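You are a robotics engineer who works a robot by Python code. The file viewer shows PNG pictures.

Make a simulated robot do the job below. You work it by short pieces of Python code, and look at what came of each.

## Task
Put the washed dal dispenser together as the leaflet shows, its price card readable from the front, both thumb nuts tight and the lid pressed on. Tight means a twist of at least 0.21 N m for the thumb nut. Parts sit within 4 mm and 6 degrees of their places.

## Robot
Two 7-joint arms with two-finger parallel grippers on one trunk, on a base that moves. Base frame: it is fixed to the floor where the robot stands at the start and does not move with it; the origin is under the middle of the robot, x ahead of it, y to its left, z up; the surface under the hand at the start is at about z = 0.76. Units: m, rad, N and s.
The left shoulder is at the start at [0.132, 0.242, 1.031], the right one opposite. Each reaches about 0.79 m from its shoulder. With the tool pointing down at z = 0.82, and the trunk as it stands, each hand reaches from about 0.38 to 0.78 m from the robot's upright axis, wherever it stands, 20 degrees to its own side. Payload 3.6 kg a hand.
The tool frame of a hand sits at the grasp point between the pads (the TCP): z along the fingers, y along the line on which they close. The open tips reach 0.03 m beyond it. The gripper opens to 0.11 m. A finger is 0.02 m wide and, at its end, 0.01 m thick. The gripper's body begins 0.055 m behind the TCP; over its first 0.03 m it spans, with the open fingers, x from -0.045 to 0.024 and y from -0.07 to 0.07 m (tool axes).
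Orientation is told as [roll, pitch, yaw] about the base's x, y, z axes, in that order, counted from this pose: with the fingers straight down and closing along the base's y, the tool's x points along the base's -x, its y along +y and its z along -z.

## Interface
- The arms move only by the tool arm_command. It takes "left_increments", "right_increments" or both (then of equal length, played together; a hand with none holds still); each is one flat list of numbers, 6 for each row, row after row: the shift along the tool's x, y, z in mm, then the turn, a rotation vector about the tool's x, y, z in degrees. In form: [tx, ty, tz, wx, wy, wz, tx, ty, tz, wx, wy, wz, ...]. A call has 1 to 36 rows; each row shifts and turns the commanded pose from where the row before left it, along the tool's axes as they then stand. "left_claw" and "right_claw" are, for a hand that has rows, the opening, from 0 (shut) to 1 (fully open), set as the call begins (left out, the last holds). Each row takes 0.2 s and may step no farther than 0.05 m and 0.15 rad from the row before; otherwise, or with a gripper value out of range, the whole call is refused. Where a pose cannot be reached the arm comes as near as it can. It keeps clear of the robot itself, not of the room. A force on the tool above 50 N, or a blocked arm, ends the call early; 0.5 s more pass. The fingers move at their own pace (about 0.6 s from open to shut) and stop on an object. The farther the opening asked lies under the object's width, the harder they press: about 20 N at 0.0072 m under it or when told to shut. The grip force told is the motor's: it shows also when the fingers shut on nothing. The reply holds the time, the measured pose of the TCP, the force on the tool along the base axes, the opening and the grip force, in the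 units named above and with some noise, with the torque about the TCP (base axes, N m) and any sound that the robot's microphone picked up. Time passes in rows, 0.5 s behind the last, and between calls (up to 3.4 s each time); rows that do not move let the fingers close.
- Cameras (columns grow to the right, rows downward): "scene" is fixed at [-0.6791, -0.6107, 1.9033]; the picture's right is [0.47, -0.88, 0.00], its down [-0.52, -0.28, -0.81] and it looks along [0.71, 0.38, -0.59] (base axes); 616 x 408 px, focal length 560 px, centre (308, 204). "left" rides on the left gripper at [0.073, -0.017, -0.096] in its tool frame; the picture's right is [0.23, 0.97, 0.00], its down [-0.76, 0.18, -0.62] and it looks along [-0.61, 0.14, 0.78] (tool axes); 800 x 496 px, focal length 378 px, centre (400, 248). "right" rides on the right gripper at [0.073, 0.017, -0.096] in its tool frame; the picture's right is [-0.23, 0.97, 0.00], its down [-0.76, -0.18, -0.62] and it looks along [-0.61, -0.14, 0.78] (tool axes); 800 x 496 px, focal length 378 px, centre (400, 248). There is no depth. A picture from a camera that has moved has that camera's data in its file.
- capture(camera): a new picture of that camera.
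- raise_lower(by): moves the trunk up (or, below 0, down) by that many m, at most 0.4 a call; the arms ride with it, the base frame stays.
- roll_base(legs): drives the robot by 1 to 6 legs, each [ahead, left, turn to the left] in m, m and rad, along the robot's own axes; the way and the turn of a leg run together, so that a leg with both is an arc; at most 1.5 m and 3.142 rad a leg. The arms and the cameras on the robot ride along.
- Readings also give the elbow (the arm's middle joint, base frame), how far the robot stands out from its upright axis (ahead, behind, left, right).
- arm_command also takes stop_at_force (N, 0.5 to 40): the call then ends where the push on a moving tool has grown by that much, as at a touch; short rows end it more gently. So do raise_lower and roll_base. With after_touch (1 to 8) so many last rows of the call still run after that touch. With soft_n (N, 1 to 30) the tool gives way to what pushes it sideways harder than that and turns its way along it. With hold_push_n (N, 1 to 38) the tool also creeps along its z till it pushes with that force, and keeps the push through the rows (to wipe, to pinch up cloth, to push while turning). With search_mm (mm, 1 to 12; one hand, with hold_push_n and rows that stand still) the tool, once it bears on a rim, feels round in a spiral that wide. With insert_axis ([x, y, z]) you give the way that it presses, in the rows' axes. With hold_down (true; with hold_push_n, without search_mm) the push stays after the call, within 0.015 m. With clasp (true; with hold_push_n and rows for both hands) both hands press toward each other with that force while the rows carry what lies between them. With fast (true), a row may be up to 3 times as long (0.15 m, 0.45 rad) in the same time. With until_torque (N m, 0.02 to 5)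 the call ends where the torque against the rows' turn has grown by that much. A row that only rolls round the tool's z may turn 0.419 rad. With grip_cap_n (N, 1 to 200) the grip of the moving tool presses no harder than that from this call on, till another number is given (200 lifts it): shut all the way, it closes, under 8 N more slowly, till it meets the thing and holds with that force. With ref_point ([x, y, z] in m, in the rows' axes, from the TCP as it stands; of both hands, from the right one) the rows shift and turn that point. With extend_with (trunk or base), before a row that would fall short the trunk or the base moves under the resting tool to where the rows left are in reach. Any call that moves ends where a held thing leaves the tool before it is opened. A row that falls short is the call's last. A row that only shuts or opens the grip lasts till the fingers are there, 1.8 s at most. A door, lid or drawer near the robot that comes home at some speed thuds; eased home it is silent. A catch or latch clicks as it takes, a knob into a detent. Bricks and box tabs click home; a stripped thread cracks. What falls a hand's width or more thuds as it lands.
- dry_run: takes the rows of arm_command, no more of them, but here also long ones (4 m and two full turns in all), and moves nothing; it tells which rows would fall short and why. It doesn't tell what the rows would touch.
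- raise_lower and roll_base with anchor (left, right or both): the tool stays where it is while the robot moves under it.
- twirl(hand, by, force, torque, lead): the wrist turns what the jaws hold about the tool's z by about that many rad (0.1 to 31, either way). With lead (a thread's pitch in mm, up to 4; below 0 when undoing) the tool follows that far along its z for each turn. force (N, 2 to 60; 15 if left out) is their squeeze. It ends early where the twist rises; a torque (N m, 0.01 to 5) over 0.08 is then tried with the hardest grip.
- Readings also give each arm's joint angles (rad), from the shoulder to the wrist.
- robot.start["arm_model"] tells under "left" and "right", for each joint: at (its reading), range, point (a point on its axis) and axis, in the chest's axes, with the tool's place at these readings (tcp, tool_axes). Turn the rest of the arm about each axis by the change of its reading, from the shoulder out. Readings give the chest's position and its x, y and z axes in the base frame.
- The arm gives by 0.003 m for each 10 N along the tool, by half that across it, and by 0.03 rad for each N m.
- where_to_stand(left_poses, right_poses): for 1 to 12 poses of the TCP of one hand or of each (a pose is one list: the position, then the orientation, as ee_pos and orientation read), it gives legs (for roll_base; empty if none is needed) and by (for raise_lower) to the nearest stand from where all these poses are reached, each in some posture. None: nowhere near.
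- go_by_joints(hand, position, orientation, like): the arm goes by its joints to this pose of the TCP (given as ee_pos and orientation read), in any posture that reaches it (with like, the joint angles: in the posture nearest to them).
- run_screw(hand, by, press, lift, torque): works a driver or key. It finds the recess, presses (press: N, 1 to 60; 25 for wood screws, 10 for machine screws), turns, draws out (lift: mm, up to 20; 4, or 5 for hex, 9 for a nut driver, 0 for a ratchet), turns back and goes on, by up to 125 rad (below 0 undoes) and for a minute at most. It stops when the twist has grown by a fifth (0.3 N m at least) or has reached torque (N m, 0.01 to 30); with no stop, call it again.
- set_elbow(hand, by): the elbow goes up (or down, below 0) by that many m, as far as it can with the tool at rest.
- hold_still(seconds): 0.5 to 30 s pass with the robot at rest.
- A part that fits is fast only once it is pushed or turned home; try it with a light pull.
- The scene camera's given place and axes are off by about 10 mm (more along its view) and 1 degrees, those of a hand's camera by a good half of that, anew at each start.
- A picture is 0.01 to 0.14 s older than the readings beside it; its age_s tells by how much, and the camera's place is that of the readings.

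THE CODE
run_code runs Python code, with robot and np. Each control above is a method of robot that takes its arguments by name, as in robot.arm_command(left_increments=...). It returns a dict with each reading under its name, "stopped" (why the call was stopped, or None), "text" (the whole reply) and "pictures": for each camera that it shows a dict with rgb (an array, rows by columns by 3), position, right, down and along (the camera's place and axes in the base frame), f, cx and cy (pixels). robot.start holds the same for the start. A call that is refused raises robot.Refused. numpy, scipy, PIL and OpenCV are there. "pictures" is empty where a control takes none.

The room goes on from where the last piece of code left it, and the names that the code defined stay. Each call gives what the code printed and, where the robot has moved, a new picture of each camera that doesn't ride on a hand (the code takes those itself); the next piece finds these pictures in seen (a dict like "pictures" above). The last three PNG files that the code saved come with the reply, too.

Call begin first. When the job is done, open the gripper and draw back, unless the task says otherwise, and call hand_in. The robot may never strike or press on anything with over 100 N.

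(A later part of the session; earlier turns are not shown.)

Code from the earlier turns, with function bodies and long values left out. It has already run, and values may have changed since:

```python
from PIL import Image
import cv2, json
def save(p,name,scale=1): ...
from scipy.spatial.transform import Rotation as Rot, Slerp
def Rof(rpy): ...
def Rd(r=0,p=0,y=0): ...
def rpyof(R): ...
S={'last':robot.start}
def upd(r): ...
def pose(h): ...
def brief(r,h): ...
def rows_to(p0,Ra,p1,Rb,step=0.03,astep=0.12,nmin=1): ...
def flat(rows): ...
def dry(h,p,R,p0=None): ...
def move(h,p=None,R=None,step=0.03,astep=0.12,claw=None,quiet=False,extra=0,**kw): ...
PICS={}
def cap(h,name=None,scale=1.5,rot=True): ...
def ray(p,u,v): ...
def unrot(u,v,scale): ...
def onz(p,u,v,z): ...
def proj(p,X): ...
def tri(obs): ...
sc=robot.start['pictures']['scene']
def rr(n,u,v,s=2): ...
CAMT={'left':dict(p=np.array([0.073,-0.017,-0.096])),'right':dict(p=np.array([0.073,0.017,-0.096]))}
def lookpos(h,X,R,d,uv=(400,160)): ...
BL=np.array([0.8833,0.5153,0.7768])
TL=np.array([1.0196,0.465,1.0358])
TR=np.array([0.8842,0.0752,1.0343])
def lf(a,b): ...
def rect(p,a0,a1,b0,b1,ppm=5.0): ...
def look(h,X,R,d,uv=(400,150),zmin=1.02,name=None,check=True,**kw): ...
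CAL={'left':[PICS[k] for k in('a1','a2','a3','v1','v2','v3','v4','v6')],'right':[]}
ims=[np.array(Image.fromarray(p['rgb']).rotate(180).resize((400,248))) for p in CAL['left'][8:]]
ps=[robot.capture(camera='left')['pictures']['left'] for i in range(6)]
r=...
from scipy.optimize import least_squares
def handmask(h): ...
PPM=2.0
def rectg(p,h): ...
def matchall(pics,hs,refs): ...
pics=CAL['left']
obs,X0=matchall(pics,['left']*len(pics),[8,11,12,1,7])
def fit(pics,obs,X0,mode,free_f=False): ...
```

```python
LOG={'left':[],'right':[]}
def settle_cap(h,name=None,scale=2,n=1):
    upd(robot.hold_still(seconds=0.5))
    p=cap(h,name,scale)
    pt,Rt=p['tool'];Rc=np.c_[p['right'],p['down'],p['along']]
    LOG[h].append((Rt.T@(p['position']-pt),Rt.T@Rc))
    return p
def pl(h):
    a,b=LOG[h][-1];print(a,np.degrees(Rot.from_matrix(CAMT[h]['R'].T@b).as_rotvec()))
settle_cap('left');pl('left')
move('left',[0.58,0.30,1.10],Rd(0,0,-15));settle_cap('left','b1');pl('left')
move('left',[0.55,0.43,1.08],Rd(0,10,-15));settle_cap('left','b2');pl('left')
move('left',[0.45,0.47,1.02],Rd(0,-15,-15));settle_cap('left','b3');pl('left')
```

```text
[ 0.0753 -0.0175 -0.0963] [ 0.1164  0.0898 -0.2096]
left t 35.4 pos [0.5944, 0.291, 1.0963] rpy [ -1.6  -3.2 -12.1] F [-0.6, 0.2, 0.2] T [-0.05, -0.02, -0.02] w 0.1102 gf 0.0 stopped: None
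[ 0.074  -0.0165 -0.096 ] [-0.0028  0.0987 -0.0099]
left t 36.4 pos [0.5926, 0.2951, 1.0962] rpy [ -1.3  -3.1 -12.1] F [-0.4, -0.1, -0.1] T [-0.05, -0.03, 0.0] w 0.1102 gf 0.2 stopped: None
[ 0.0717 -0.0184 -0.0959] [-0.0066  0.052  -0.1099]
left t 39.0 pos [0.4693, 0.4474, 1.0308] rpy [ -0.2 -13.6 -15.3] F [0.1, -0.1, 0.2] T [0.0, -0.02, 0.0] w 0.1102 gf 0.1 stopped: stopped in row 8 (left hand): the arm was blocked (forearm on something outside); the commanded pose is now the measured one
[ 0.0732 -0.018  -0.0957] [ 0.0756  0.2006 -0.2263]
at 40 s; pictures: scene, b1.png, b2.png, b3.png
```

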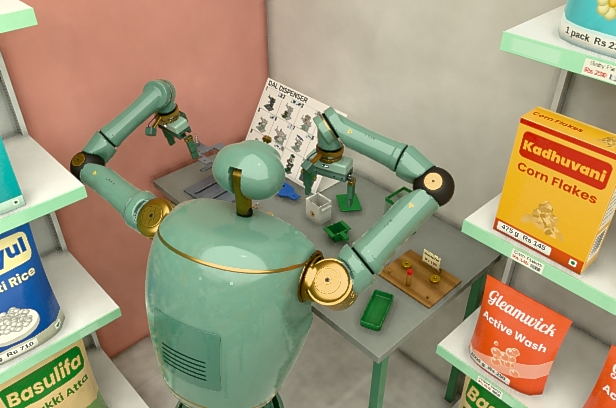

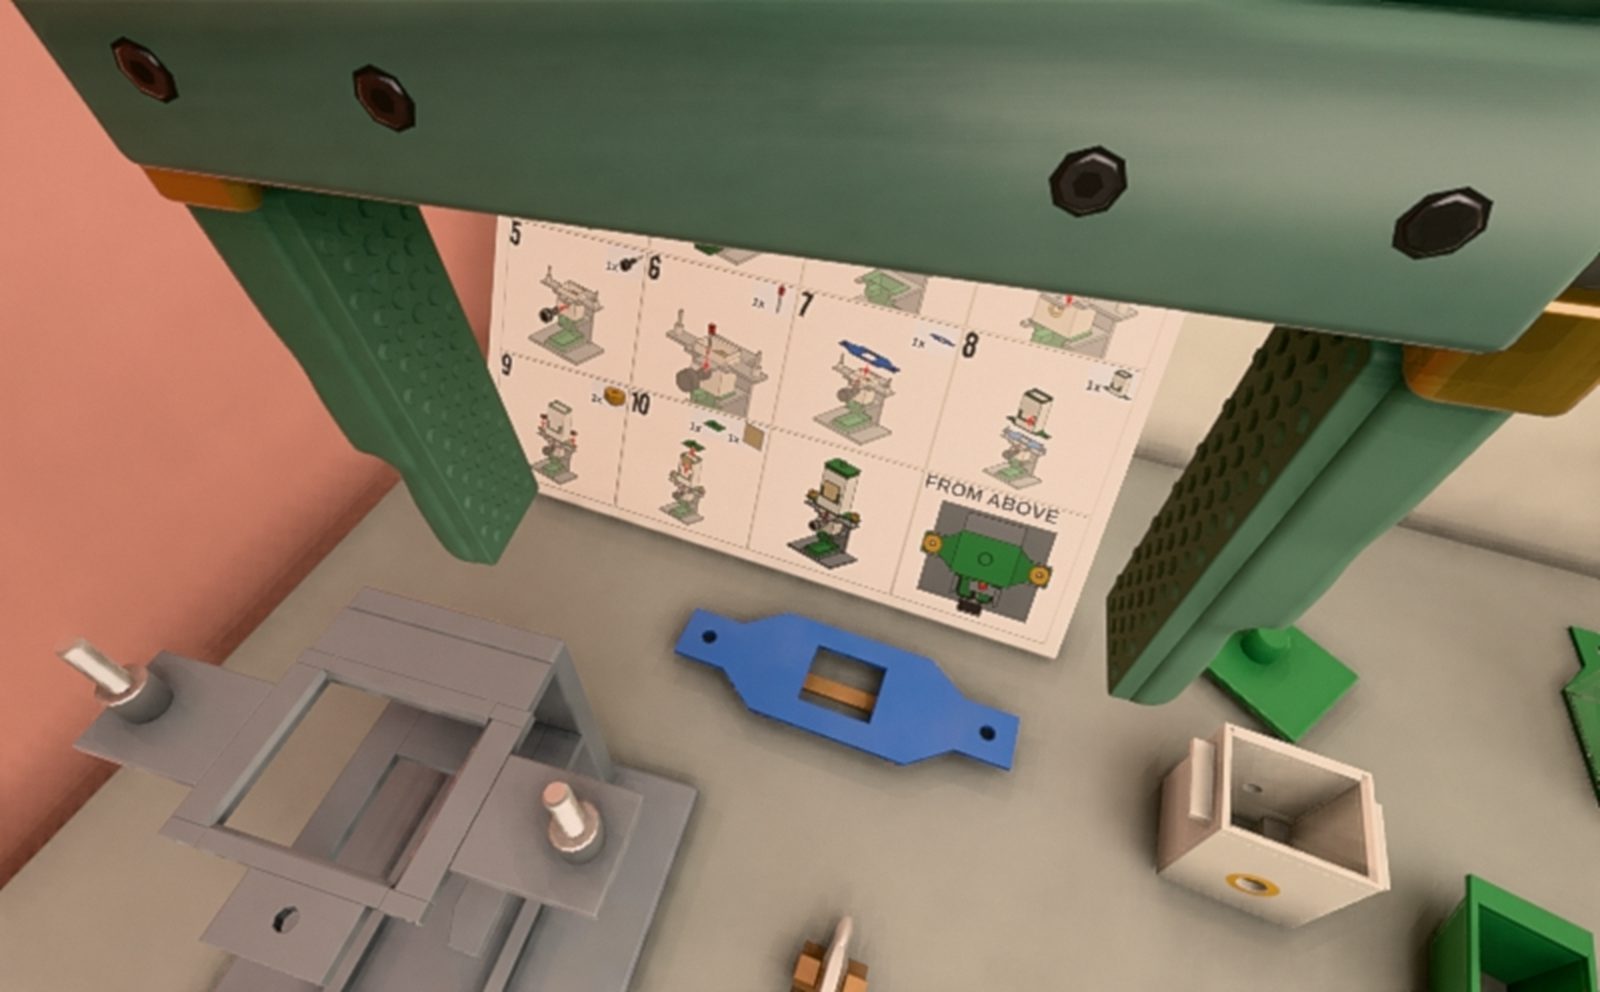

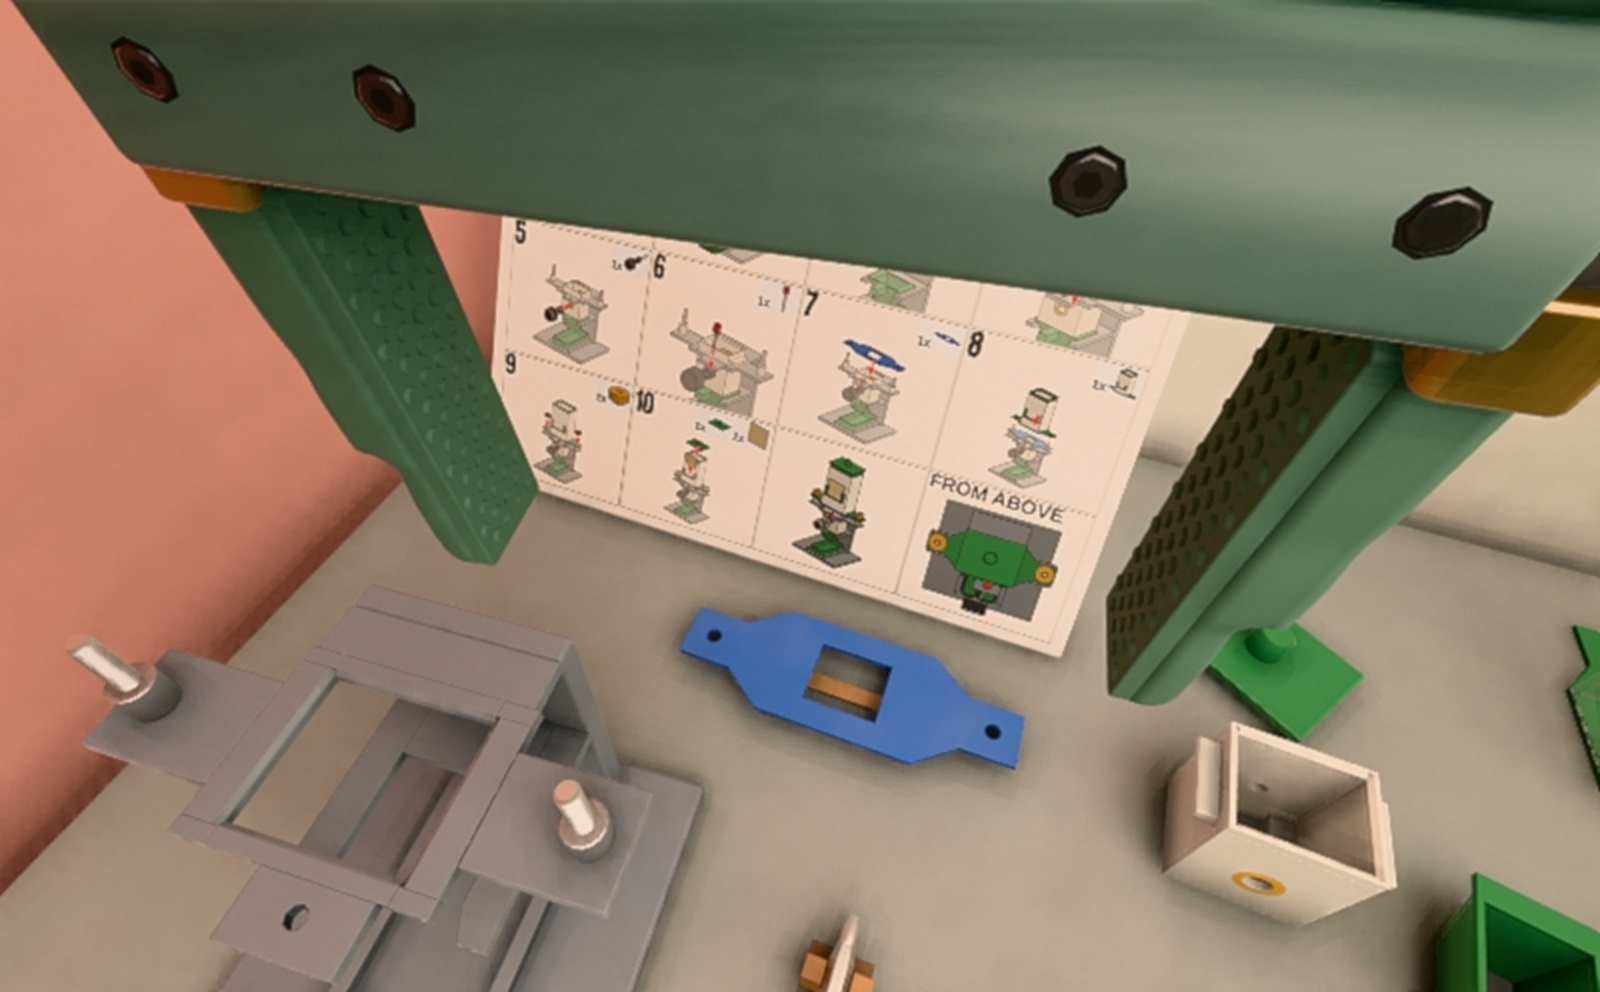

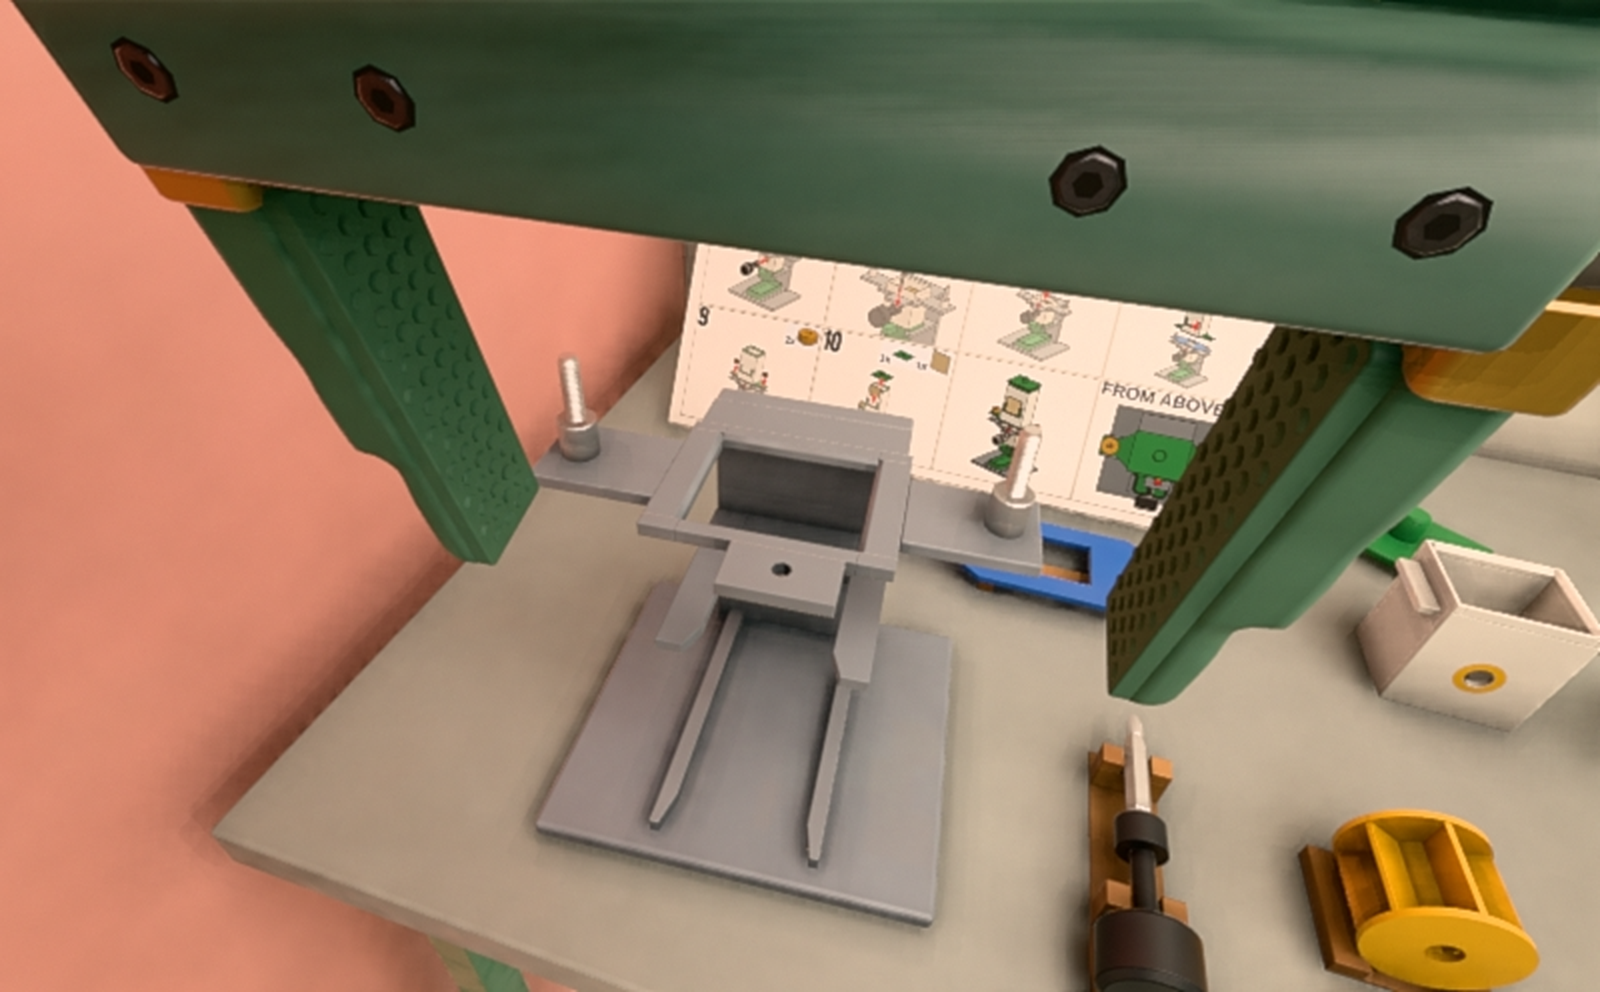

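```python
print(S['last']['text'])
save(seen['scene'],'s.png',2.5)
print(proj(seen['scene'],S['last']['left_elbow'])*2.5)
print('table corner',onz(PICS['b3'],*unrot(214,830,2),0.76))
```

```text
time_s: 39.5
left_ee_pos: [0.4693, 0.4475, 1.0307]
left_orientation: [-0.003, -0.238, -0.267]
left_force: [0.2, -0.5, -0.5]
left_mean force: [0.07, -0.03, 0.2]
left_torque: [-0.01, -0.01, -0.02]
left_grip_width: 0.1102
left_grasp_force: 0.0
left_joint angles: [2.543, 1.435, -1.67, 1.841, 2.634, -2.323, 1.038]
left_elbow: [0.1907, 0.5454, 1.0695]
right_ee_pos: [0.4005, -0.0989, 1.0736]
right_orientation: [0.002, 0.004, 0.001]
right_force: [-0.6, 0.8, 0.8]
right_mean force: [-0.03, -0.09, 0.11]
right_torque: [-0.03, 0.02, -0.03]
right_grip_width: 0.1102
right_grasp_force: 0.1
right_joint angles: [2.531, 0.541, -1.478, 1.957, -1.637, 2.149, -2.388]
right_elbow: [0.3552, -0.3765, 1.1989]
the left forearm leant on something, up to 9 N
trunk travel left (down, up): [-0.15, 0.614]
robot x, y, heading: [-0.0007, 0.0007, 0.005]
stands out: [0.503, 0.27, 0.608, 0.439]
chest position: [0.1143, -0.0005, 1.0361]
chest axes: [[0.9491, 0.0, -0.315], [0.0002, 1.0, 0.0004], [0.315, -0.0005, 0.9491]]
stops so far: 1
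[214.1649 414.5678]
table corner [0.5604 0.6937 0.76  ]
at 40 s; pictures: s.png
```

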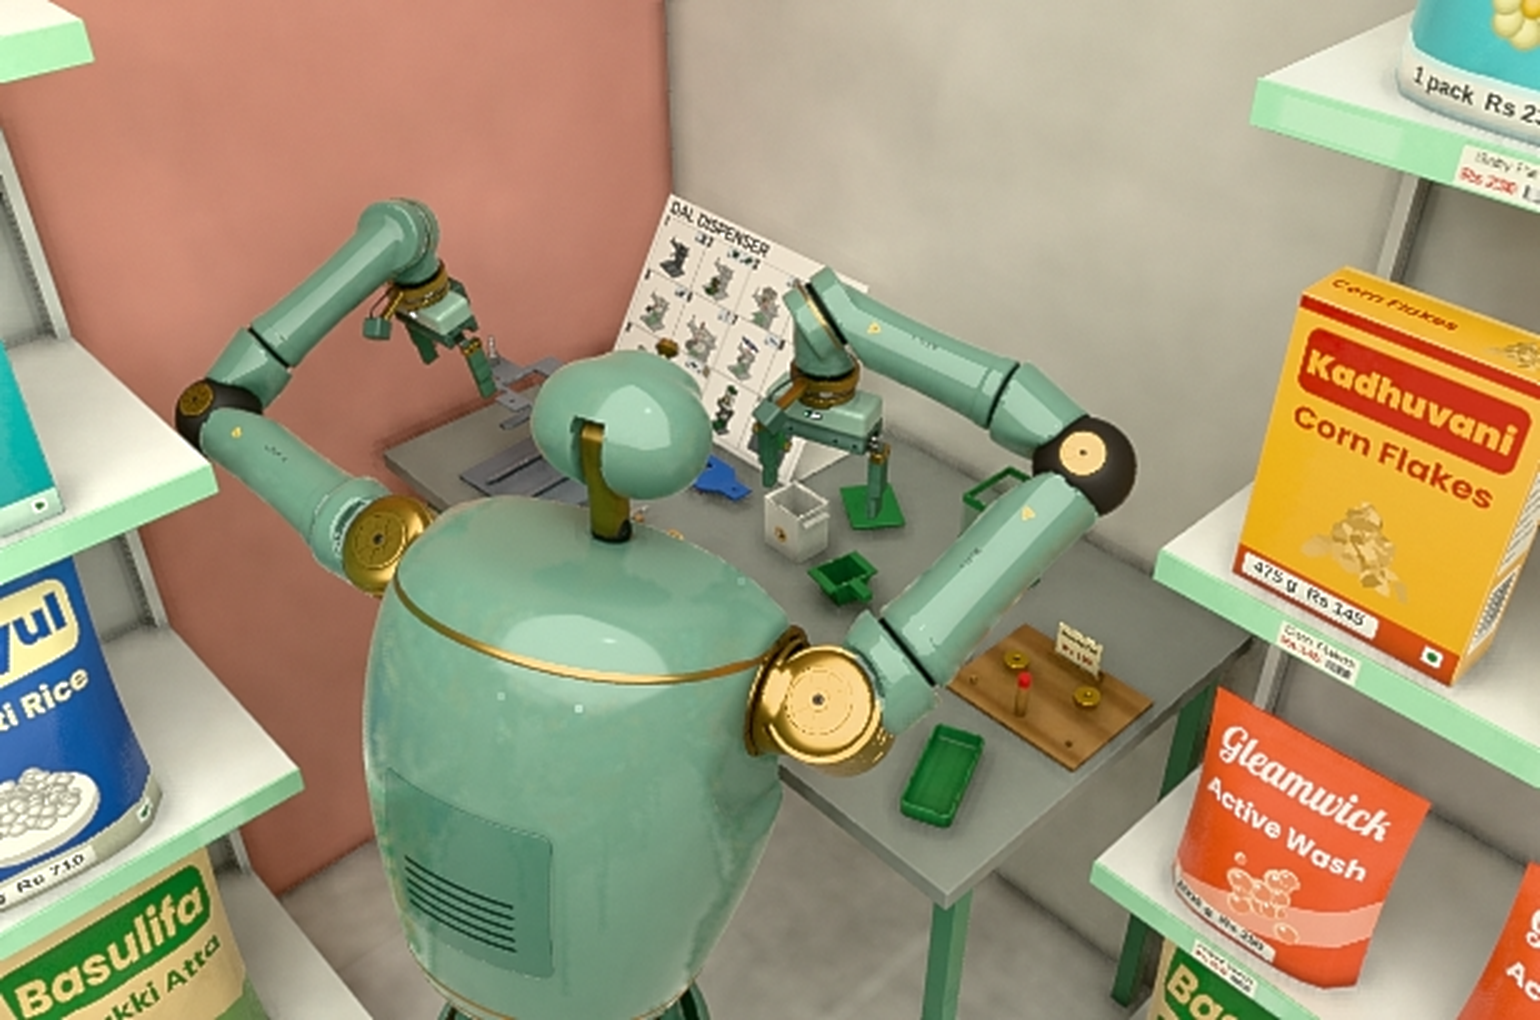

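```python
print(dry('left',[0.52,0.38,1.06],Rd(0,-12,-14)))
r=move('left',[0.52,0.38,1.06],Rd(0,-12,-14),step=0.015);print(r['left_elbow'],r['text'].split('\n')[-3:])
th=np.radians(-18.5);ex=np.array([np.cos(th),np.sin(th),0]);ey=np.array([-np.sin(th),np.cos(th),0])
def onplane(o,d,X,n): return o+d*((X-o)@n)/(d@n)
for off in(0.0,0.03):
  for back,front in(((68,340),(215,462)),((165,628),(302,772))):
    B=onplane(*ray(sc,back[0]/2.5,back[1]/2.5),np.array([0.56,0.694,0])+off*ey,ey);F=onz(sc,front[0]/2.5,front[1]/2.5,B[2]);print(off,B,F,(B-F)@ex,(B-F)@ey)
print('table',[onz(sc,u/2.5,v/2.5,0.76) for u,v in((948,893),(1250,640),(385,447))])
for z in(0.7,0.75,0.8,0.85):print(z,onz(sc,1090/2.5,862/2.5,z))
for z in(1.05,1.1,1.15,1.2):print(z,onz(sc,1155/2.5,553/2.5,z))
for z in(1.4,1.45,1.5,1.55):print(z,onz(sc,1252/2.5,80/2.5,z))
print(np.abs(seen['scene']['rgb'][:,:70].astype(int)-sc['rgb'][:,:70]).mean())
```

```text
every row is in reach
left t 41.2 pos [0.5185, 0.3794, 1.06] rpy [  0.2 -11.9 -13.9] F [-0.3, 0.6, 0.3] T [0.0, 0.0, -0.03] w 0.1102 gf 0.1 stopped: None
[0.2559, 0.5156, 1.1195] ['chest position: [0.1135, 0.0008, 1.0361]', 'chest axes: [[0.9494, 0.0, -0.314], [0.0, 1.0, -0.0002], [0.314, 0.0002, 0.9494]]', 'stops so far: 1']
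0.0 [0.2196 0.8079 1.0797] [0.1133 0.4618 1.0797] -0.008968151035944229 0.3619107817846001
0.0 [0.2189 0.8081 0.6276] [0.1051 0.4531 0.6276] -0.004727147439059565 0.37277016504820804
0.03 [0.2361 0.834  1.0645] [0.1278 0.4816 1.0645] -0.009133163467531806 0.368569877720954
0.03 [0.2355 0.8342 0.6042] [0.1196 0.4727 0.6042] -0.004814126136258654 0.3796290717628024
table [array([ 0.2035, -0.3453,  0.76  ]), array([ 0.7303, -0.5278,  0.76  ]), array([0.5659, 0.6871, 0.76  ])]
0.7 [ 0.3599 -0.4513  0.7   ]
0.75 [ 0.3167 -0.4579  0.75  ]
0.8 [ 0.2735 -0.4645  0.8   ]
0.85 [ 0.2304 -0.4712  0.85  ]
1.05 [ 0.459  -0.4373  1.05  ]
1.1 [ 0.3923 -0.4474  1.1   ]
1.15 [ 0.3257 -0.4576  1.15  ]
1.2 [ 0.259  -0.4677  1.2   ]
1.4 [ 0.8239 -0.3807  1.4   ]
1.45 [ 0.6745 -0.4036  1.45  ]
1.5 [ 0.5252 -0.4264  1.5   ]
1.55 [ 0.3759 -0.4493  1.55  ]
2.2410830999066294
at 41 s; pictures: scene
```

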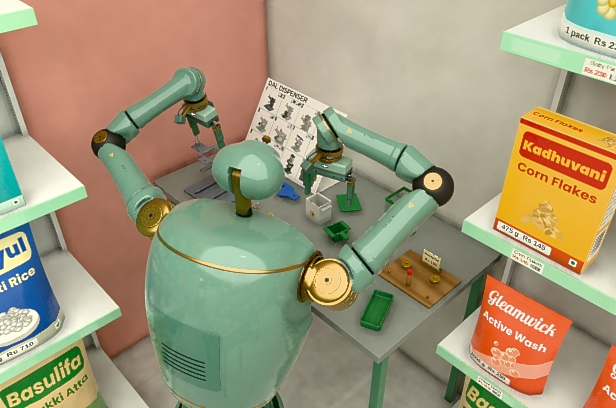

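```python
import time
def uv_(p): p=np.asarray(p); return np.array([p@ex,p@ey,p[2]])
BOX=[(np.array([-2,0.48,1.02]),np.array([-0.03,0.9,1.085])),(np.array([-2,0.50,1.02]),np.array([-0.17,0.9,1.6])),(np.array([-2,0.48,1.46]),np.array([-0.03,0.9,1.56])),
     (np.array([0.54,-2,1.02]),np.array([1,-0.275,1.10])),(np.array([0.55,-2,1.02]),np.array([1,-0.33,1.6])),(np.array([0.54,-2,1.46]),np.array([1,-0.275,1.56])),
     (np.array([-2,0.84,0]),np.array([2,2,3])),(np.array([0.87,-2,0]),np.array([2,2,3]))]
def clear(p):
    q=uv_(p);return min(np.linalg.norm(np.maximum(0,np.maximum(lo-q,q-hi))) for lo,hi in BOX)
def elb(h):
    e=np.array(S['last'][h+'_elbow']);return e,clear(e)
class Halt(Exception): pass
def go(h,p=None,R=None,step=0.025,astep=0.1,claw=None,seg=None,force=False,quiet=False,**kw):
    a,b=pose(h)
    p=a if p is None else np.array(p,float); R=b if R is None else R
    t=dry(h,p,R)
    if not t.startswith('every') and not force: raise Halt(t)
    rows=rows_to(a,b,p,R,step,astep);i=0
    while i<len(rows):
        c0=elb(h)[1]
        n=seg or int(np.clip((c0-0.07)/0.02,1,12))
        args={h+'_increments':flat(rows[i:i+n])};i+=n
        if claw is not None: args[h+'_claw']=claw
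        r=upd(robot.arm_command(**args,**kw))
        if r['stopped']: brief(r,h);raise Halt(r['stopped'])
        c=elb(h)[1]
        if c<0.08 and c<c0-0.002: brief(r,h);raise Halt('elbow near shelf %s'%(elb(h),))
        if 'leant' in r['text']: print(r['text']);raise Halt('leant')
    if not quiet: brief(r,h);print('   elbow',*elb(h),'q',r[h+'_joint angles'])
    return r
print(elb('left'),elb('right'))
print('cornflakes',uv_(onz(sc,1235/2.5,565/2.5,1.07)),'teal',uv_(onz(sc,62/2.5,515/2.5,1.07)))
r=upd(robot.raise_lower(by=0.10));print(r['text'])
```

```text
(array([0.2559, 0.5156, 1.1195]), np.float64(0.1143998745994355)) (array([ 0.3577, -0.3771,  1.2012]), np.float64(0.12522413308303368))
cornflakes [ 0.5895 -0.3444  1.07  ] teal [-0.1878  0.5058  1.07  ]
time_s: 43.0
left_ee_pos: [0.5201, 0.3805, 1.1576]
left_orientation: [-0.003, -0.211, -0.244]
left_force: [0.6, -0.5, -0.1]
left_torque: [0.0, -0.01, -0.03]
left_grip_width: 0.1102
left_grasp_force: 0.1
left_joint angles: [2.299, 1.066, -1.609, 1.557, 2.578, -2.244, 1.084]
left_elbow: [0.2455, 0.5023, 1.2179]
right_ee_pos: [0.4009, -0.0973, 1.173]
right_orientation: [0.004, 0.001, 0.003]
right_force: [-0.6, 0.1, -0.1]
right_torque: [-0.02, -0.01, 0.0]
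right_grip_width: 0.1102
right_grasp_force: 0.1
right_joint angles: [2.421, 0.517, -1.574, 1.834, -1.67, 2.126, -2.508]
right_elbow: [0.3181, -0.3701, 1.3036]
trunk travel left (down, up): [-0.25, 0.514]
robot x, y, heading: [-0.0006, 0.0007, 0.005]
stands out: [0.555, 0.27, 0.565, 0.427]
chest position: [0.0725, 0.0004, 1.1341]
chest axes: [[0.98, 0.0, -0.1992], [0.0, 1.0, -0.0002], [0.1992, 0.0002, 0.98]]
stops so far: 1
at 43 s; pictures: scene
```

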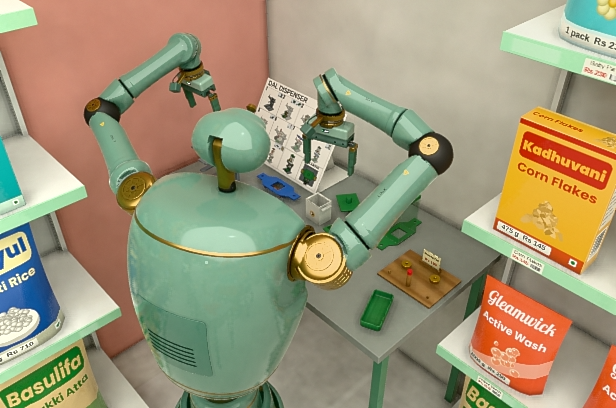

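```python
go('right',[0.45,-0.08,1.10],Rd(0,35,0))
settle_cap('right','c1',1.5);pl('right')
go('right',[0.45,-0.08,1.12],Rd(0,0,0))
settle_cap('right','c2',1.5);pl('right')
```

```text
right t 45.9 pos [0.4489, -0.0816, 1.1025] rpy [-0.2 35.2 -0.1] F [0.4, -0.4, -0.5] T [0.0, 0.02, 0.01] w 0.1102 gf 0.1 stopped: None
   elbow [ 0.3752 -0.3038  1.2541] 0.18833156443534604 q [2.199, 0.288, -1.836, 1.318, -1.543, 2.419, -3.016]
[ 0.0724  0.0167 -0.0957] [ 0.1154  0.2768 -0.0127]
right t 48.6 pos [0.4492, -0.0806, 1.1201] rpy [ 0.  -0.2 -0.1] F [0.3, 0.4, -0.1] T [0.01, 0.01, 0.0] w 0.1102 gf 0.0 stopped: None
   elbow [ 0.3481 -0.3479  1.2787] 0.1555865612746087 q [2.297, 0.443, -1.649, 1.745, -1.745, 2.004, -2.505]
[ 0.0722  0.017  -0.0959] [0.2352 0.2037 0.1094]
at 49 s; pictures: scene, c1.png, c2.png
```

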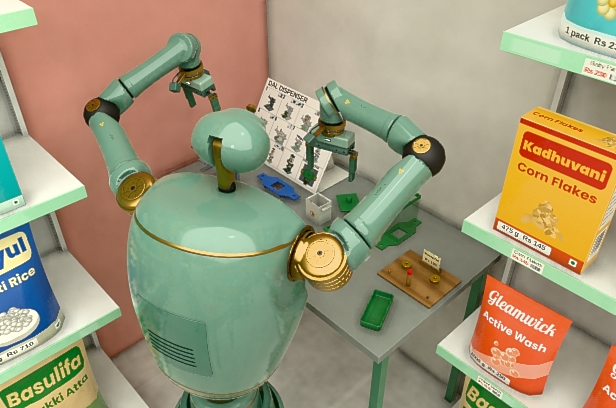

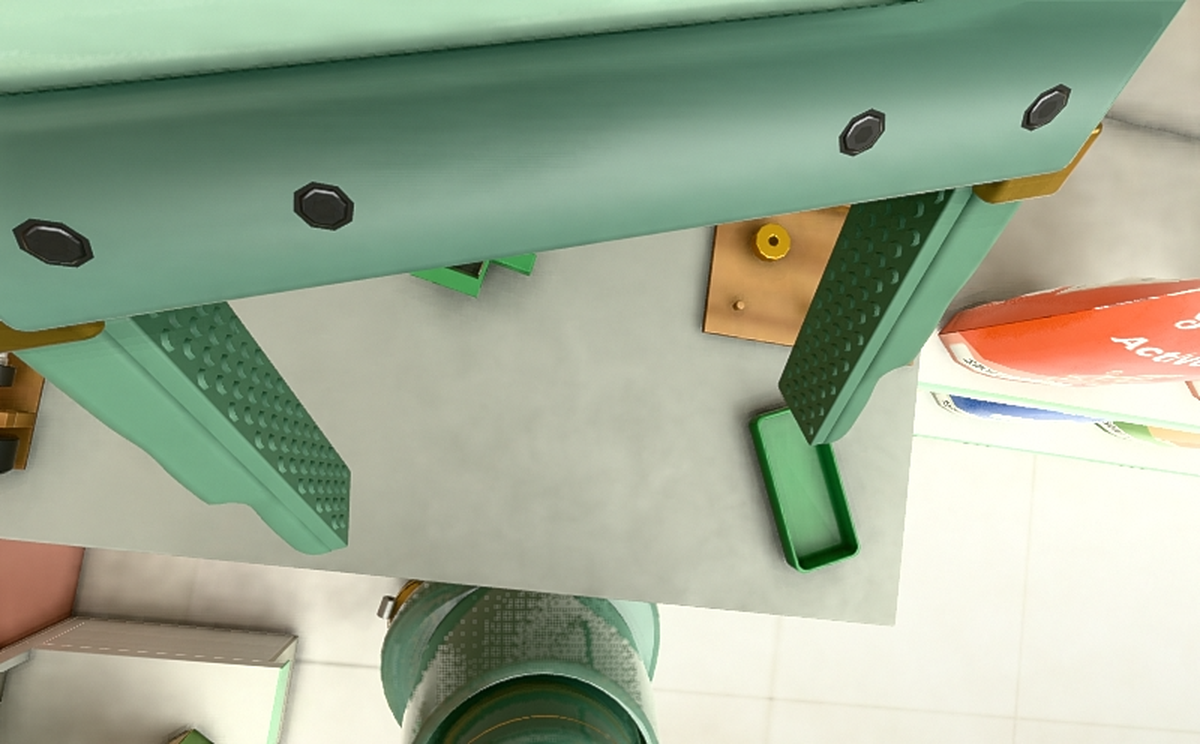

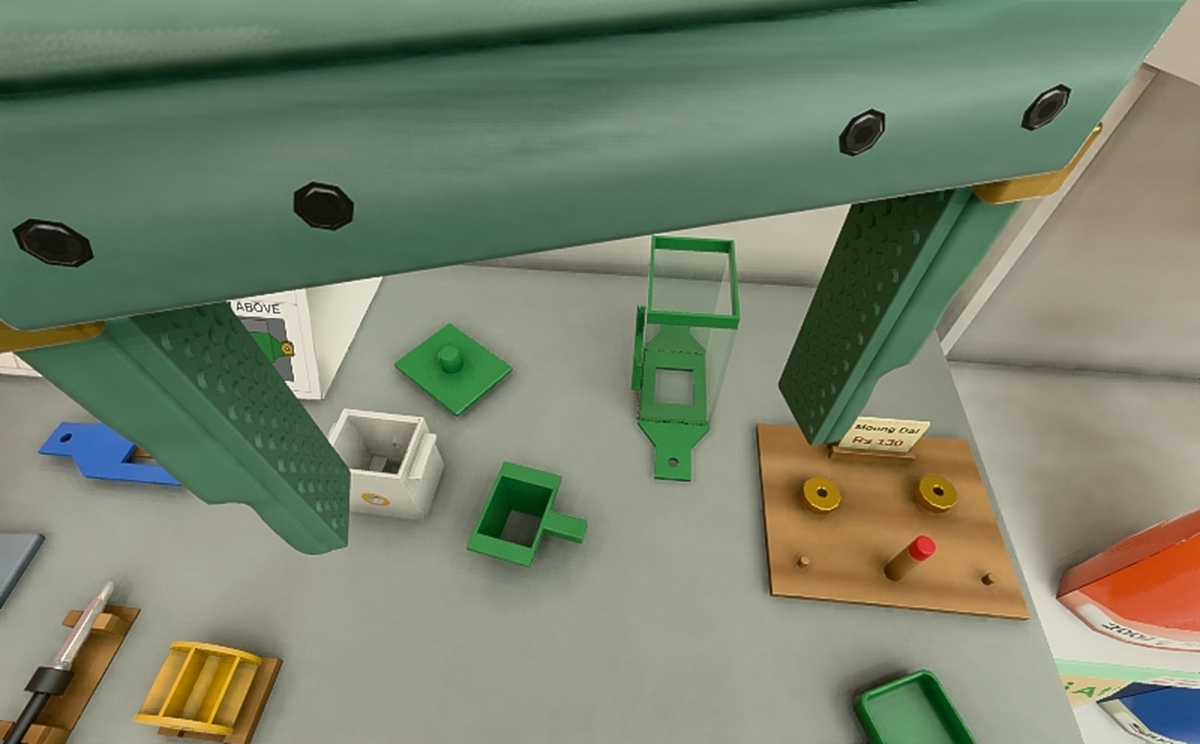

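```python
print('waist front if at table height',uv_(onz(PICS['c1'],*unrot(535,665,1.5),0.76)),'edge',uv_(onz(PICS['c1'],*unrot(535,593,1.5),0.76)))
r=upd(robot.roll_base(legs=[[0.07,0.0,0.0]]));print(r['text'])
print(elb('left'),elb('right'))
settle_cap('left','b4',1.5)
```

```text
waist front if at table height [0.2489 0.0429 0.76  ] edge [0.3033 0.0508 0.76  ]
time_s: 50.7
left_ee_pos: [0.5917, 0.3781, 1.1601]
left_orientation: [-0.002, -0.215, -0.249]
left_force: [-0.8, 0.1, -0.1]
left_torque: [-0.04, -0.03, 0.04]
left_grip_width: 0.1102
left_grasp_force: 0.0
left_joint angles: [2.302, 1.066, -1.609, 1.56, 2.578, -2.244, 1.086]
left_elbow: [0.3186, 0.4999, 1.2187]
right_ee_pos: [0.5183, -0.0819, 1.1201]
right_orientation: [-0.002, -0.004, -0.006]
right_force: [1.0, 0.1, -0.5]
right_torque: [0.03, -0.01, -0.01]
right_grip_width: 0.1102
right_grasp_force: 0.0
right_joint angles: [2.295, 0.443, -1.651, 1.744, -1.745, 2.005, -2.506]
right_elbow: [0.4142, -0.3493, 1.2775]
trunk travel left (down, up): [-0.248, 0.515]
robot x, y, heading: [0.0698, -0.0007, -0.001]
stands out: [0.553, 0.303, 0.565, 0.409]
chest position: [0.1407, -0.0005, 1.1352]
chest axes: [[0.9803, -0.0028, -0.1976], [0.0029, 1.0, -0.0001], [0.1976, -0.0005, 0.9803]]
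stops so far: 1
(array([0.3186, 0.4999, 1.2187]), np.float64(0.2190508065777365)) (array([ 0.4142, -0.3493,  1.2775]), np.float64(0.13819011466551795))
at 51 s; pictures: scene, b4.png
```

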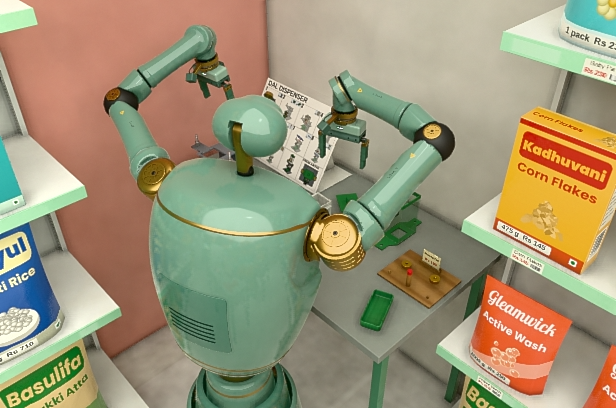

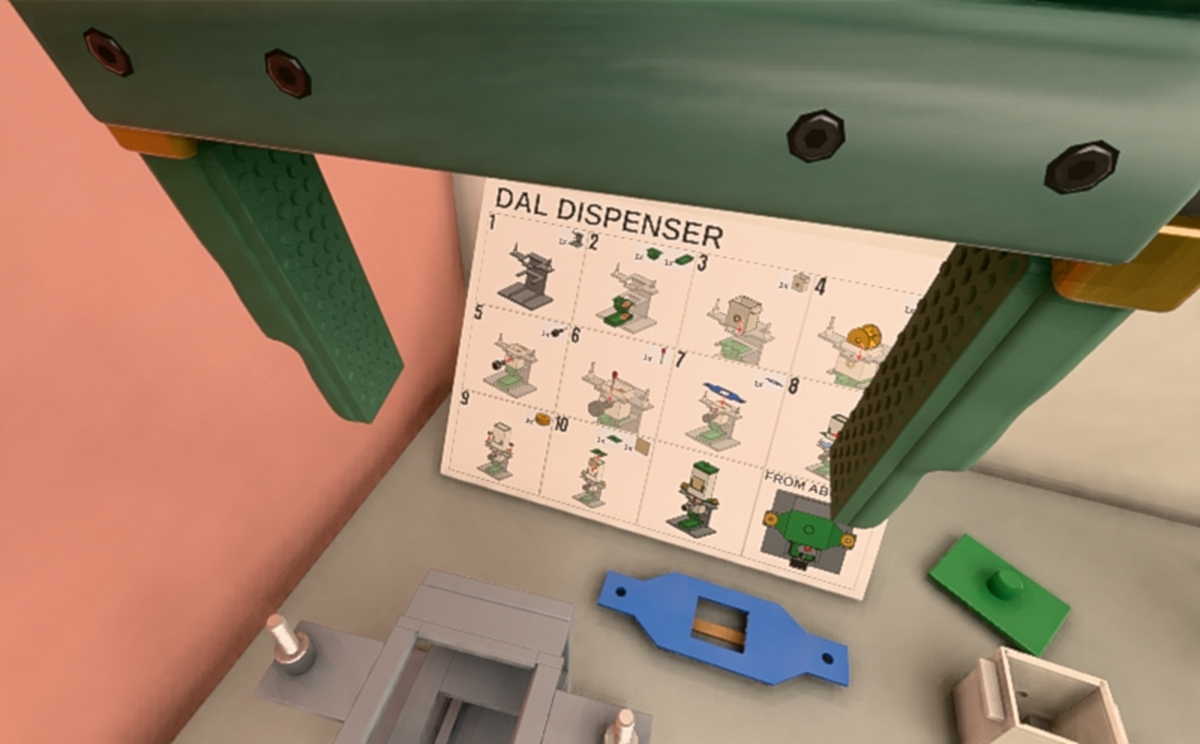

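```python
def look(h,X,R,d,uv=(400,150),zmin=1.02,name=None,scale=2):
    p,c=lookpos(h,X,R,d,uv)
    t=dry(h,p,R)
    if not t.startswith('every') or p[2]<zmin:
        print('skip',p,t[:130]);return None
    go(h,p,R,quiet=True)
    return settle_cap(h,name,scale)
C2={'left':[PICS['b4']],'right':[]}
for (ro,pi,ya,a,b,d,uv) in [(0,-25,-15,0.5,0.5,0.28,(400,150)),(0,-20,-55,0.7,0.5,0.3,(400,150)),(25,-10,-55,0.7,0.6,0.33,(400,150)),(-25,-25,-10,0.6,0.4,0.27,(400,150)),(0,-45,-15,0.5,0.3,0.25,(400,130)),(25,-25,-10,0.7,0.4,0.28,(400,150)),(0,-20,20,0.6,0.5,0.3,(400,150)),(-30,-15,30,0.7,0.5,0.32,(400,150)),(0,0,-15,0.6,0.65,0.33,(400,200))]:
    pic=look('left',lf(a,b),Rd(ro,pi,ya),d,uv)
    if pic is not None: C2['left'].append(pic);print(pic['tool'][0],elb('left'))
go('left',[0.55,0.45,1.15],Rd(0,-10,-15))
```

```text
[0.7821 0.3132 1.0339] (array([0.4265, 0.4058, 1.1554]), np.float64(0.3136993953730909))
skip [0.7895 0.2969 1.0565] left hand would fall short: row 6 (row 6: the arm is stretched; short by 0.003 m and 0.07 rad; the last pose is in reach with the 
[0.7144 0.2394 1.0488] (array([0.4208, 0.412 , 1.1771]), np.float64(0.3122182902628022))
skip [0.8057 0.3233 1.0429] left hand would fall short: row 8 (row 8: the arm is stretched; short by 0.01 m and 0.07 rad; the last pose is in reach with the t
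[0.806  0.312  1.0422] (array([0.4039, 0.4385, 1.1256]), np.float64(0.27688264725177686))
[0.7665 0.155  1.044 ] (array([0.4679, 0.2843, 1.1792]), np.float64(0.3997360905854239))
[0.7753 0.213  1.0552] (array([0.4624, 0.3225, 1.1823]), np.float64(0.37987357968134206))
[0.7284 0.2447 1.0606] (array([0.3969, 0.4438, 1.1456]), np.float64(0.27239623055049267))
[0.7537 0.2676 1.051 ] (array([0.4678, 0.2709, 1.1888]), np.float64(0.40821025448403936))
left t 74.6 pos [0.5502, 0.4489, 1.1531] rpy [  0.3  -9.8 -15.5] F [0.5, -0.2, 0.2] T [-0.01, 0.01, -0.02] w 0.1102 gf 0.0 stopped: None
   elbow [0.2804 0.5284 1.1896] 0.16549392966082394 q [2.189, 1.232, -1.433, 1.576, 2.691, -2.506, 1.105]
at 75 s; pictures: scene
```

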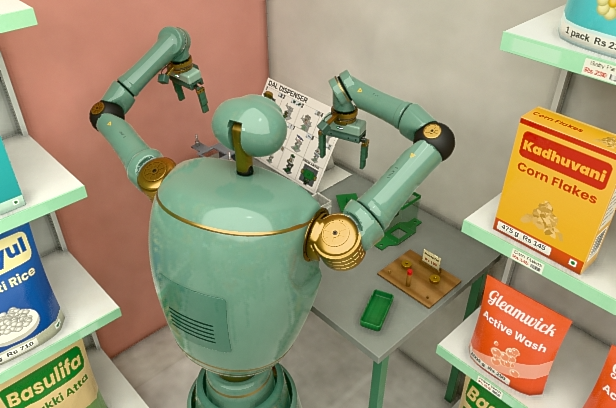

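```python
for (ro,pi,ya,a,b,d,uv) in [(0,-25,35,0.75,0.5,0.33,(420,130)),(0,-45,30,0.75,0.3,0.28,(420,130)),(-25,-25,45,0.8,0.45,0.3,(420,130)),(0,-20,60,0.8,0.5,0.33,(420,130)),(20,-30,15,0.8,0.45,0.3,(420,130)),(0,-30,10,0.8,0.45,0.27,(420,130)),(25,-10,0,0.8,0.6,0.33,(420,130)),(0,-5,25,0.8,0.7,0.36,(420,170)),(-20,-35,20,0.8,0.4,0.27,(420,130))]:
    pic=look('right',lf(a,b),Rd(ro,pi,ya),d,uv)
    if pic is not None: C2['right'].append(pic);print(pic['tool'][0],elb('right'))
ims=[np.array(Image.fromarray(p['rgb']).rotate(180).resize((400,248))) for p in C2['left']+C2['right']]
while len(ims)%4: ims.append(ims[0]*0)
Image.fromarray(np.vstack([np.hstack(ims[i:i+4]) for i in range(0,len(ims),4)])).save('m.png')
```

```text
skip [0.7435 0.1173 1.0771] right hand would fall short: row 5, 6, 7 (row 5: joint 7 at its end (1 is at the shoulder); short by 0.006 m and 0.017 rad; no cle
[0.7615 0.1137 1.0526] (array([ 0.4657, -0.1829,  1.1748]), np.float64(0.26340511452124615))
skip [0.7242 0.1525 1.0559] right hand would fall short: row 3, 4 (row 3: joint 7 at its end (1 is at the shoulder); short by 0.011 m and 0.105 rad; no clear 
skip [0.7885 0.0738 1.088 ] right hand would fall short: row 1, 2, 3, 4, 5 (row 1: joint 7 at its end (1 is at the shoulder); short by 0.003 m and 0.052 rad; 
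[0.7526 0.08   1.0499] (array([ 0.4654, -0.1999,  1.1925]), np.float64(0.2532471051841566))
skip [0.7518 0.1513 1.0403] right hand would fall short: row 2, 3 (row 2: joint 2, 7 at its end (1 is at the shoulder); short by 0.005 m and 0.017 rad; no cle
skip [0.749  0.0892 1.0581] right hand would fall short: row 1 (row 1: joint 7 at its end (1 is at the shoulder); short by 0.004 m and 0.105 rad; no clear pos
skip [0.7148 0.1446 1.07  ] right hand would fall short: row 1, 2, 3, 4 (row 1: joint 7 at its end (1 is at the shoulder); short by 0.02 m and 0.14 rad; no cl
skip [0.74   0.1806 1.0382] right hand would fall short: row 3, 4, 5 (row 3: joint 2 at its end (1 is at the shoulder); short by 0.01 m and 0.07 rad; no clear
at 81 s; pictures: scene, m.png
```

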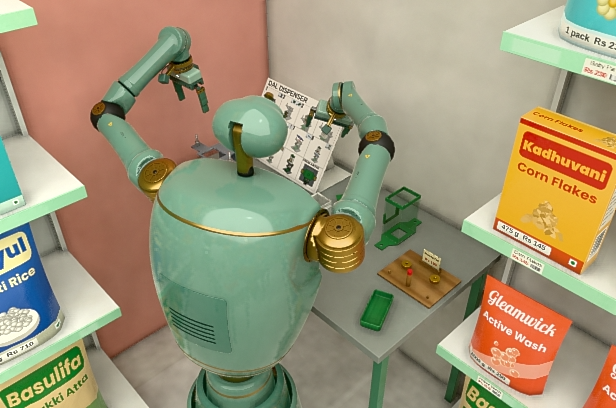

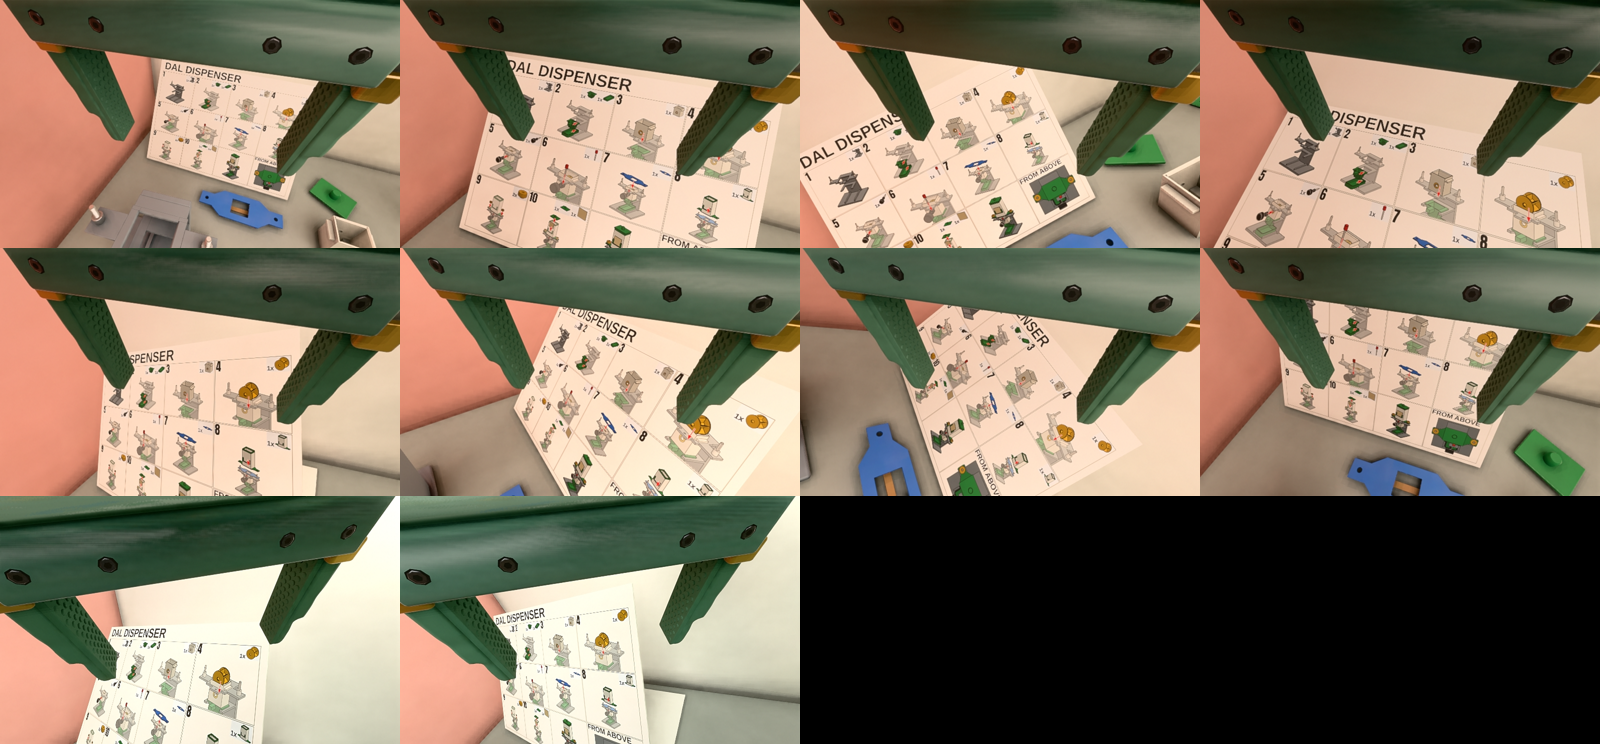

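```python
pics=CAL['left']+C2['left']+C2['right'];hs=['left']*(len(CAL['left'])+len(C2['left']))+['right']*len(C2['right'])
grp=np.array([0]*len(CAL['left'])+[1]*(len(C2['left'])+len(C2['right'])))
obs,X0=matchall(pics,hs,[14,8,11,12,1,7]);print(np.bincount(obs[:,0].astype(int)))
from scipy.sparse import lil_matrix
def camR(p): return Rot.from_matrix(np.c_[p['right'],p['down'],p['along']]).as_matrix()
def fit2(pics,hs,grp,obs,X0,mode='cam',sp=0.0004,sr=0.001):
    ii=obs[:,0].astype(int);kk=obs[:,1].astype(int);n=len(pics);hi=np.array([h=='right' for h in hs]).astype(int)
    if mode=='cam': P=np.array([p['position'] for p in pics]);Rs=np.array([camR(p) for p in pics])
    else: P=np.array([p['tool'][0]+p['tool'][1]@CAMT[h]['p'] for p,h in zip(pics,hs)]);Rs=np.array([Rot.from_matrix(p['tool'][1]@CAMT[h]['R']).as_matrix() for p,h in zip(pics,hs)])
    def res(x):
        he=x[:12].reshape(2,6)[hi];g=x[12:15];e=x[15:15+6*n].reshape(n,6);X=x[15+6*n:].reshape(-1,3)
        Pc=P+np.einsum('nij,nj->ni',Rs,he[:,:3])+e[:,:3];Rc=Rot.from_rotvec(e[:,3:]).as_matrix()@Rs@Rot.from_rotvec(he[:,3:]).as_matrix()
        G=Rot.from_rotvec([0,0,g[2]]).as_matrix();m=grp==0
        Pc[m]=Pc[m]@G.T+[g[0],g[1],0];Rc[m]=G@Rc[m]
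        d=np.einsum('nij,ni->nj',Rc[ii],X[kk]-Pc[ii])
        return np.r_[((np.array([400,248])+378.5*d[:,:2]/d[:,2:]-obs[:,2:])/0.3).ravel(),(e/[sp,sp,sp,sr,sr,sr]).ravel()]
    N=15+6*n+X0.size;Sp=lil_matrix((2*len(obs)+6*n,N),dtype=int)
    for j in range(len(obs)):
        Sp[2*j:2*j+2,:15]=1;Sp[2*j:2*j+2,15+6*ii[j]:21+6*ii[j]]=1;Sp[2*j:2*j+2,15+6*n+3*kk[j]:18+6*n+3*kk[j]]=1
    for j in range(6*n): Sp[2*len(obs)+j,15+j]=1
    from scipy.optimize._numdiff import approx_derivative,group_columns
    gc=group_columns(Sp);x=np.r_[np.zeros(15+6*n),X0.ravel()]
    for it in range(8):
        r=res(x);J=approx_derivative(res,x,method='2-point',abs_step=1e-7,sparsity=(Sp,gc)).toarray()
        w=np.ones(len(r));w[:2*len(obs)]=1/np.sqrt(1+(r[:2*len(obs)]/2)**2) if it>1 else 1
        H=J.T@(J*w[:,None]);x=x-np.linalg.solve(H,J.T@(w*r))
    sd=np.sqrt(np.diag(np.linalg.inv(H)))
    r=res(x);e=x[15:15+6*n].reshape(n,6)
    print(mode,'L',x[:3]*1000,np.degrees(x[3:6]),'sd',sd[:3]*1000,np.degrees(sd[3:6]),'\nR',x[6:9]*1000,np.degrees(x[9:12]),'sd',sd[6:9]*1000,'\ng',x[12:15],'px rms',0.3*np.sqrt((r[:2*len(obs)]**2).mean()),'pose rms',np.sqrt((e**2).mean(0))*1000)
    return x,e
x1,e1=fit2(pics,hs,grp,obs,X0);x2,e2=fit2(pics,hs,grp,obs,X0,'tool',0.001,0.0015)
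print((e1*1000).round(1))
```

```text
[165 154 167  43  60  64  76  55 159  70 146 103 118 145 123 144  73  31 133 122  94  23  51]
cam L [-1.1694 -2.462   4.2611] [ 0.3216  0.0437 -0.1598] sd [0.2583 0.2814 0.3623] [0.0323 0.0321 0.0468] 
R [-4.358   3.7436  3.993 ] [0.7435 0.0468 0.2087] sd [0.4916 0.5233 0.5174] 
g [ 0.0011 -0.0001  0.0002] px rms 0.06229803481678149 pose rms [0.3959 0.3693 0.4473 0.5414 0.6655 0.7209]
tool L [ 0.142  -2.8493  5.6848] [ 0.266   0.2772 -0.3082] sd [0.5625 0.6277 0.8167] [0.0477 0.0499 0.0697] 
R [-4.9004  4.1389  4.1648] [0.7648 0.1879 0.1959] sd [1.019  1.0405 1.1005] 
g [ 0.0001  0.0002 -0.0007] px rms 0.06093518448838455 pose rms [0.6228 0.5154 0.6455 0.6445 0.6188 0.7301]
[[-0.4 -0.7 -0.4 -1.   1.6 -0.3]
 [ 0.2  0.3  0.   0.1 -0.1  0.9]
 [ 0.1  0.1 -0.1  0.2  0.8 -1.3]
 [ 0.3 -0.3 -0.3  1.   0.3 -0.6]
 [-0.1 -0.4 -0.4  0.4  0.6 -0.3]
 [ 0.   0.3 -0.1  0.1 -0.1 -0.9]
 [ 0.9  0.1 -0.1 -0.1 -0.7 -0.1]
 [-0.1  1.   0.4  0.1 -0.1  1.5]
 [-0.8 -0.4 -0.  -1.5  0.3  0.1]
 [ 0.3  0.4  0.1 -0.4  0.1 -0.4]
 [-0.2 -0.1 -0.1 -0.2  0.4  0.3]
 [-0.1 -0.1  0.3 -0.1 -1.4  0.4]
 [-0.2 -0.1 -0.2 -0.4 -0.5  0.2]
 [ 0.  -0.3  0.1  0.1 -0.4 -1.7]
 [ 0.5  0.2 -0.7  0.7  0.4  0.9]
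 [-0.2  0.2  1.4 -0.3 -1.4 -0.4]
 [-0.8 -0.5  0.9 -0.3 -0.7 -0.1]
 [-0.4  0.1 -0.3 -0.2  0.8  0.4]
 [ 0.2  0.2 -0.3 -0.8  0.3  0.8]
 [ 0.7  0.3 -0.4  0.7  0.4  0.5]
 [-0.  -0.3  0.3 -0.2 -0.1 -0.4]
 [-0.1  0.2  0.2 -0.1 -0.   0.5]
 [ 0.1 -0.1 -0.2 -0.   0.1 -0.5]]
at 81 s; pictures: none, as the robot has not moved
```

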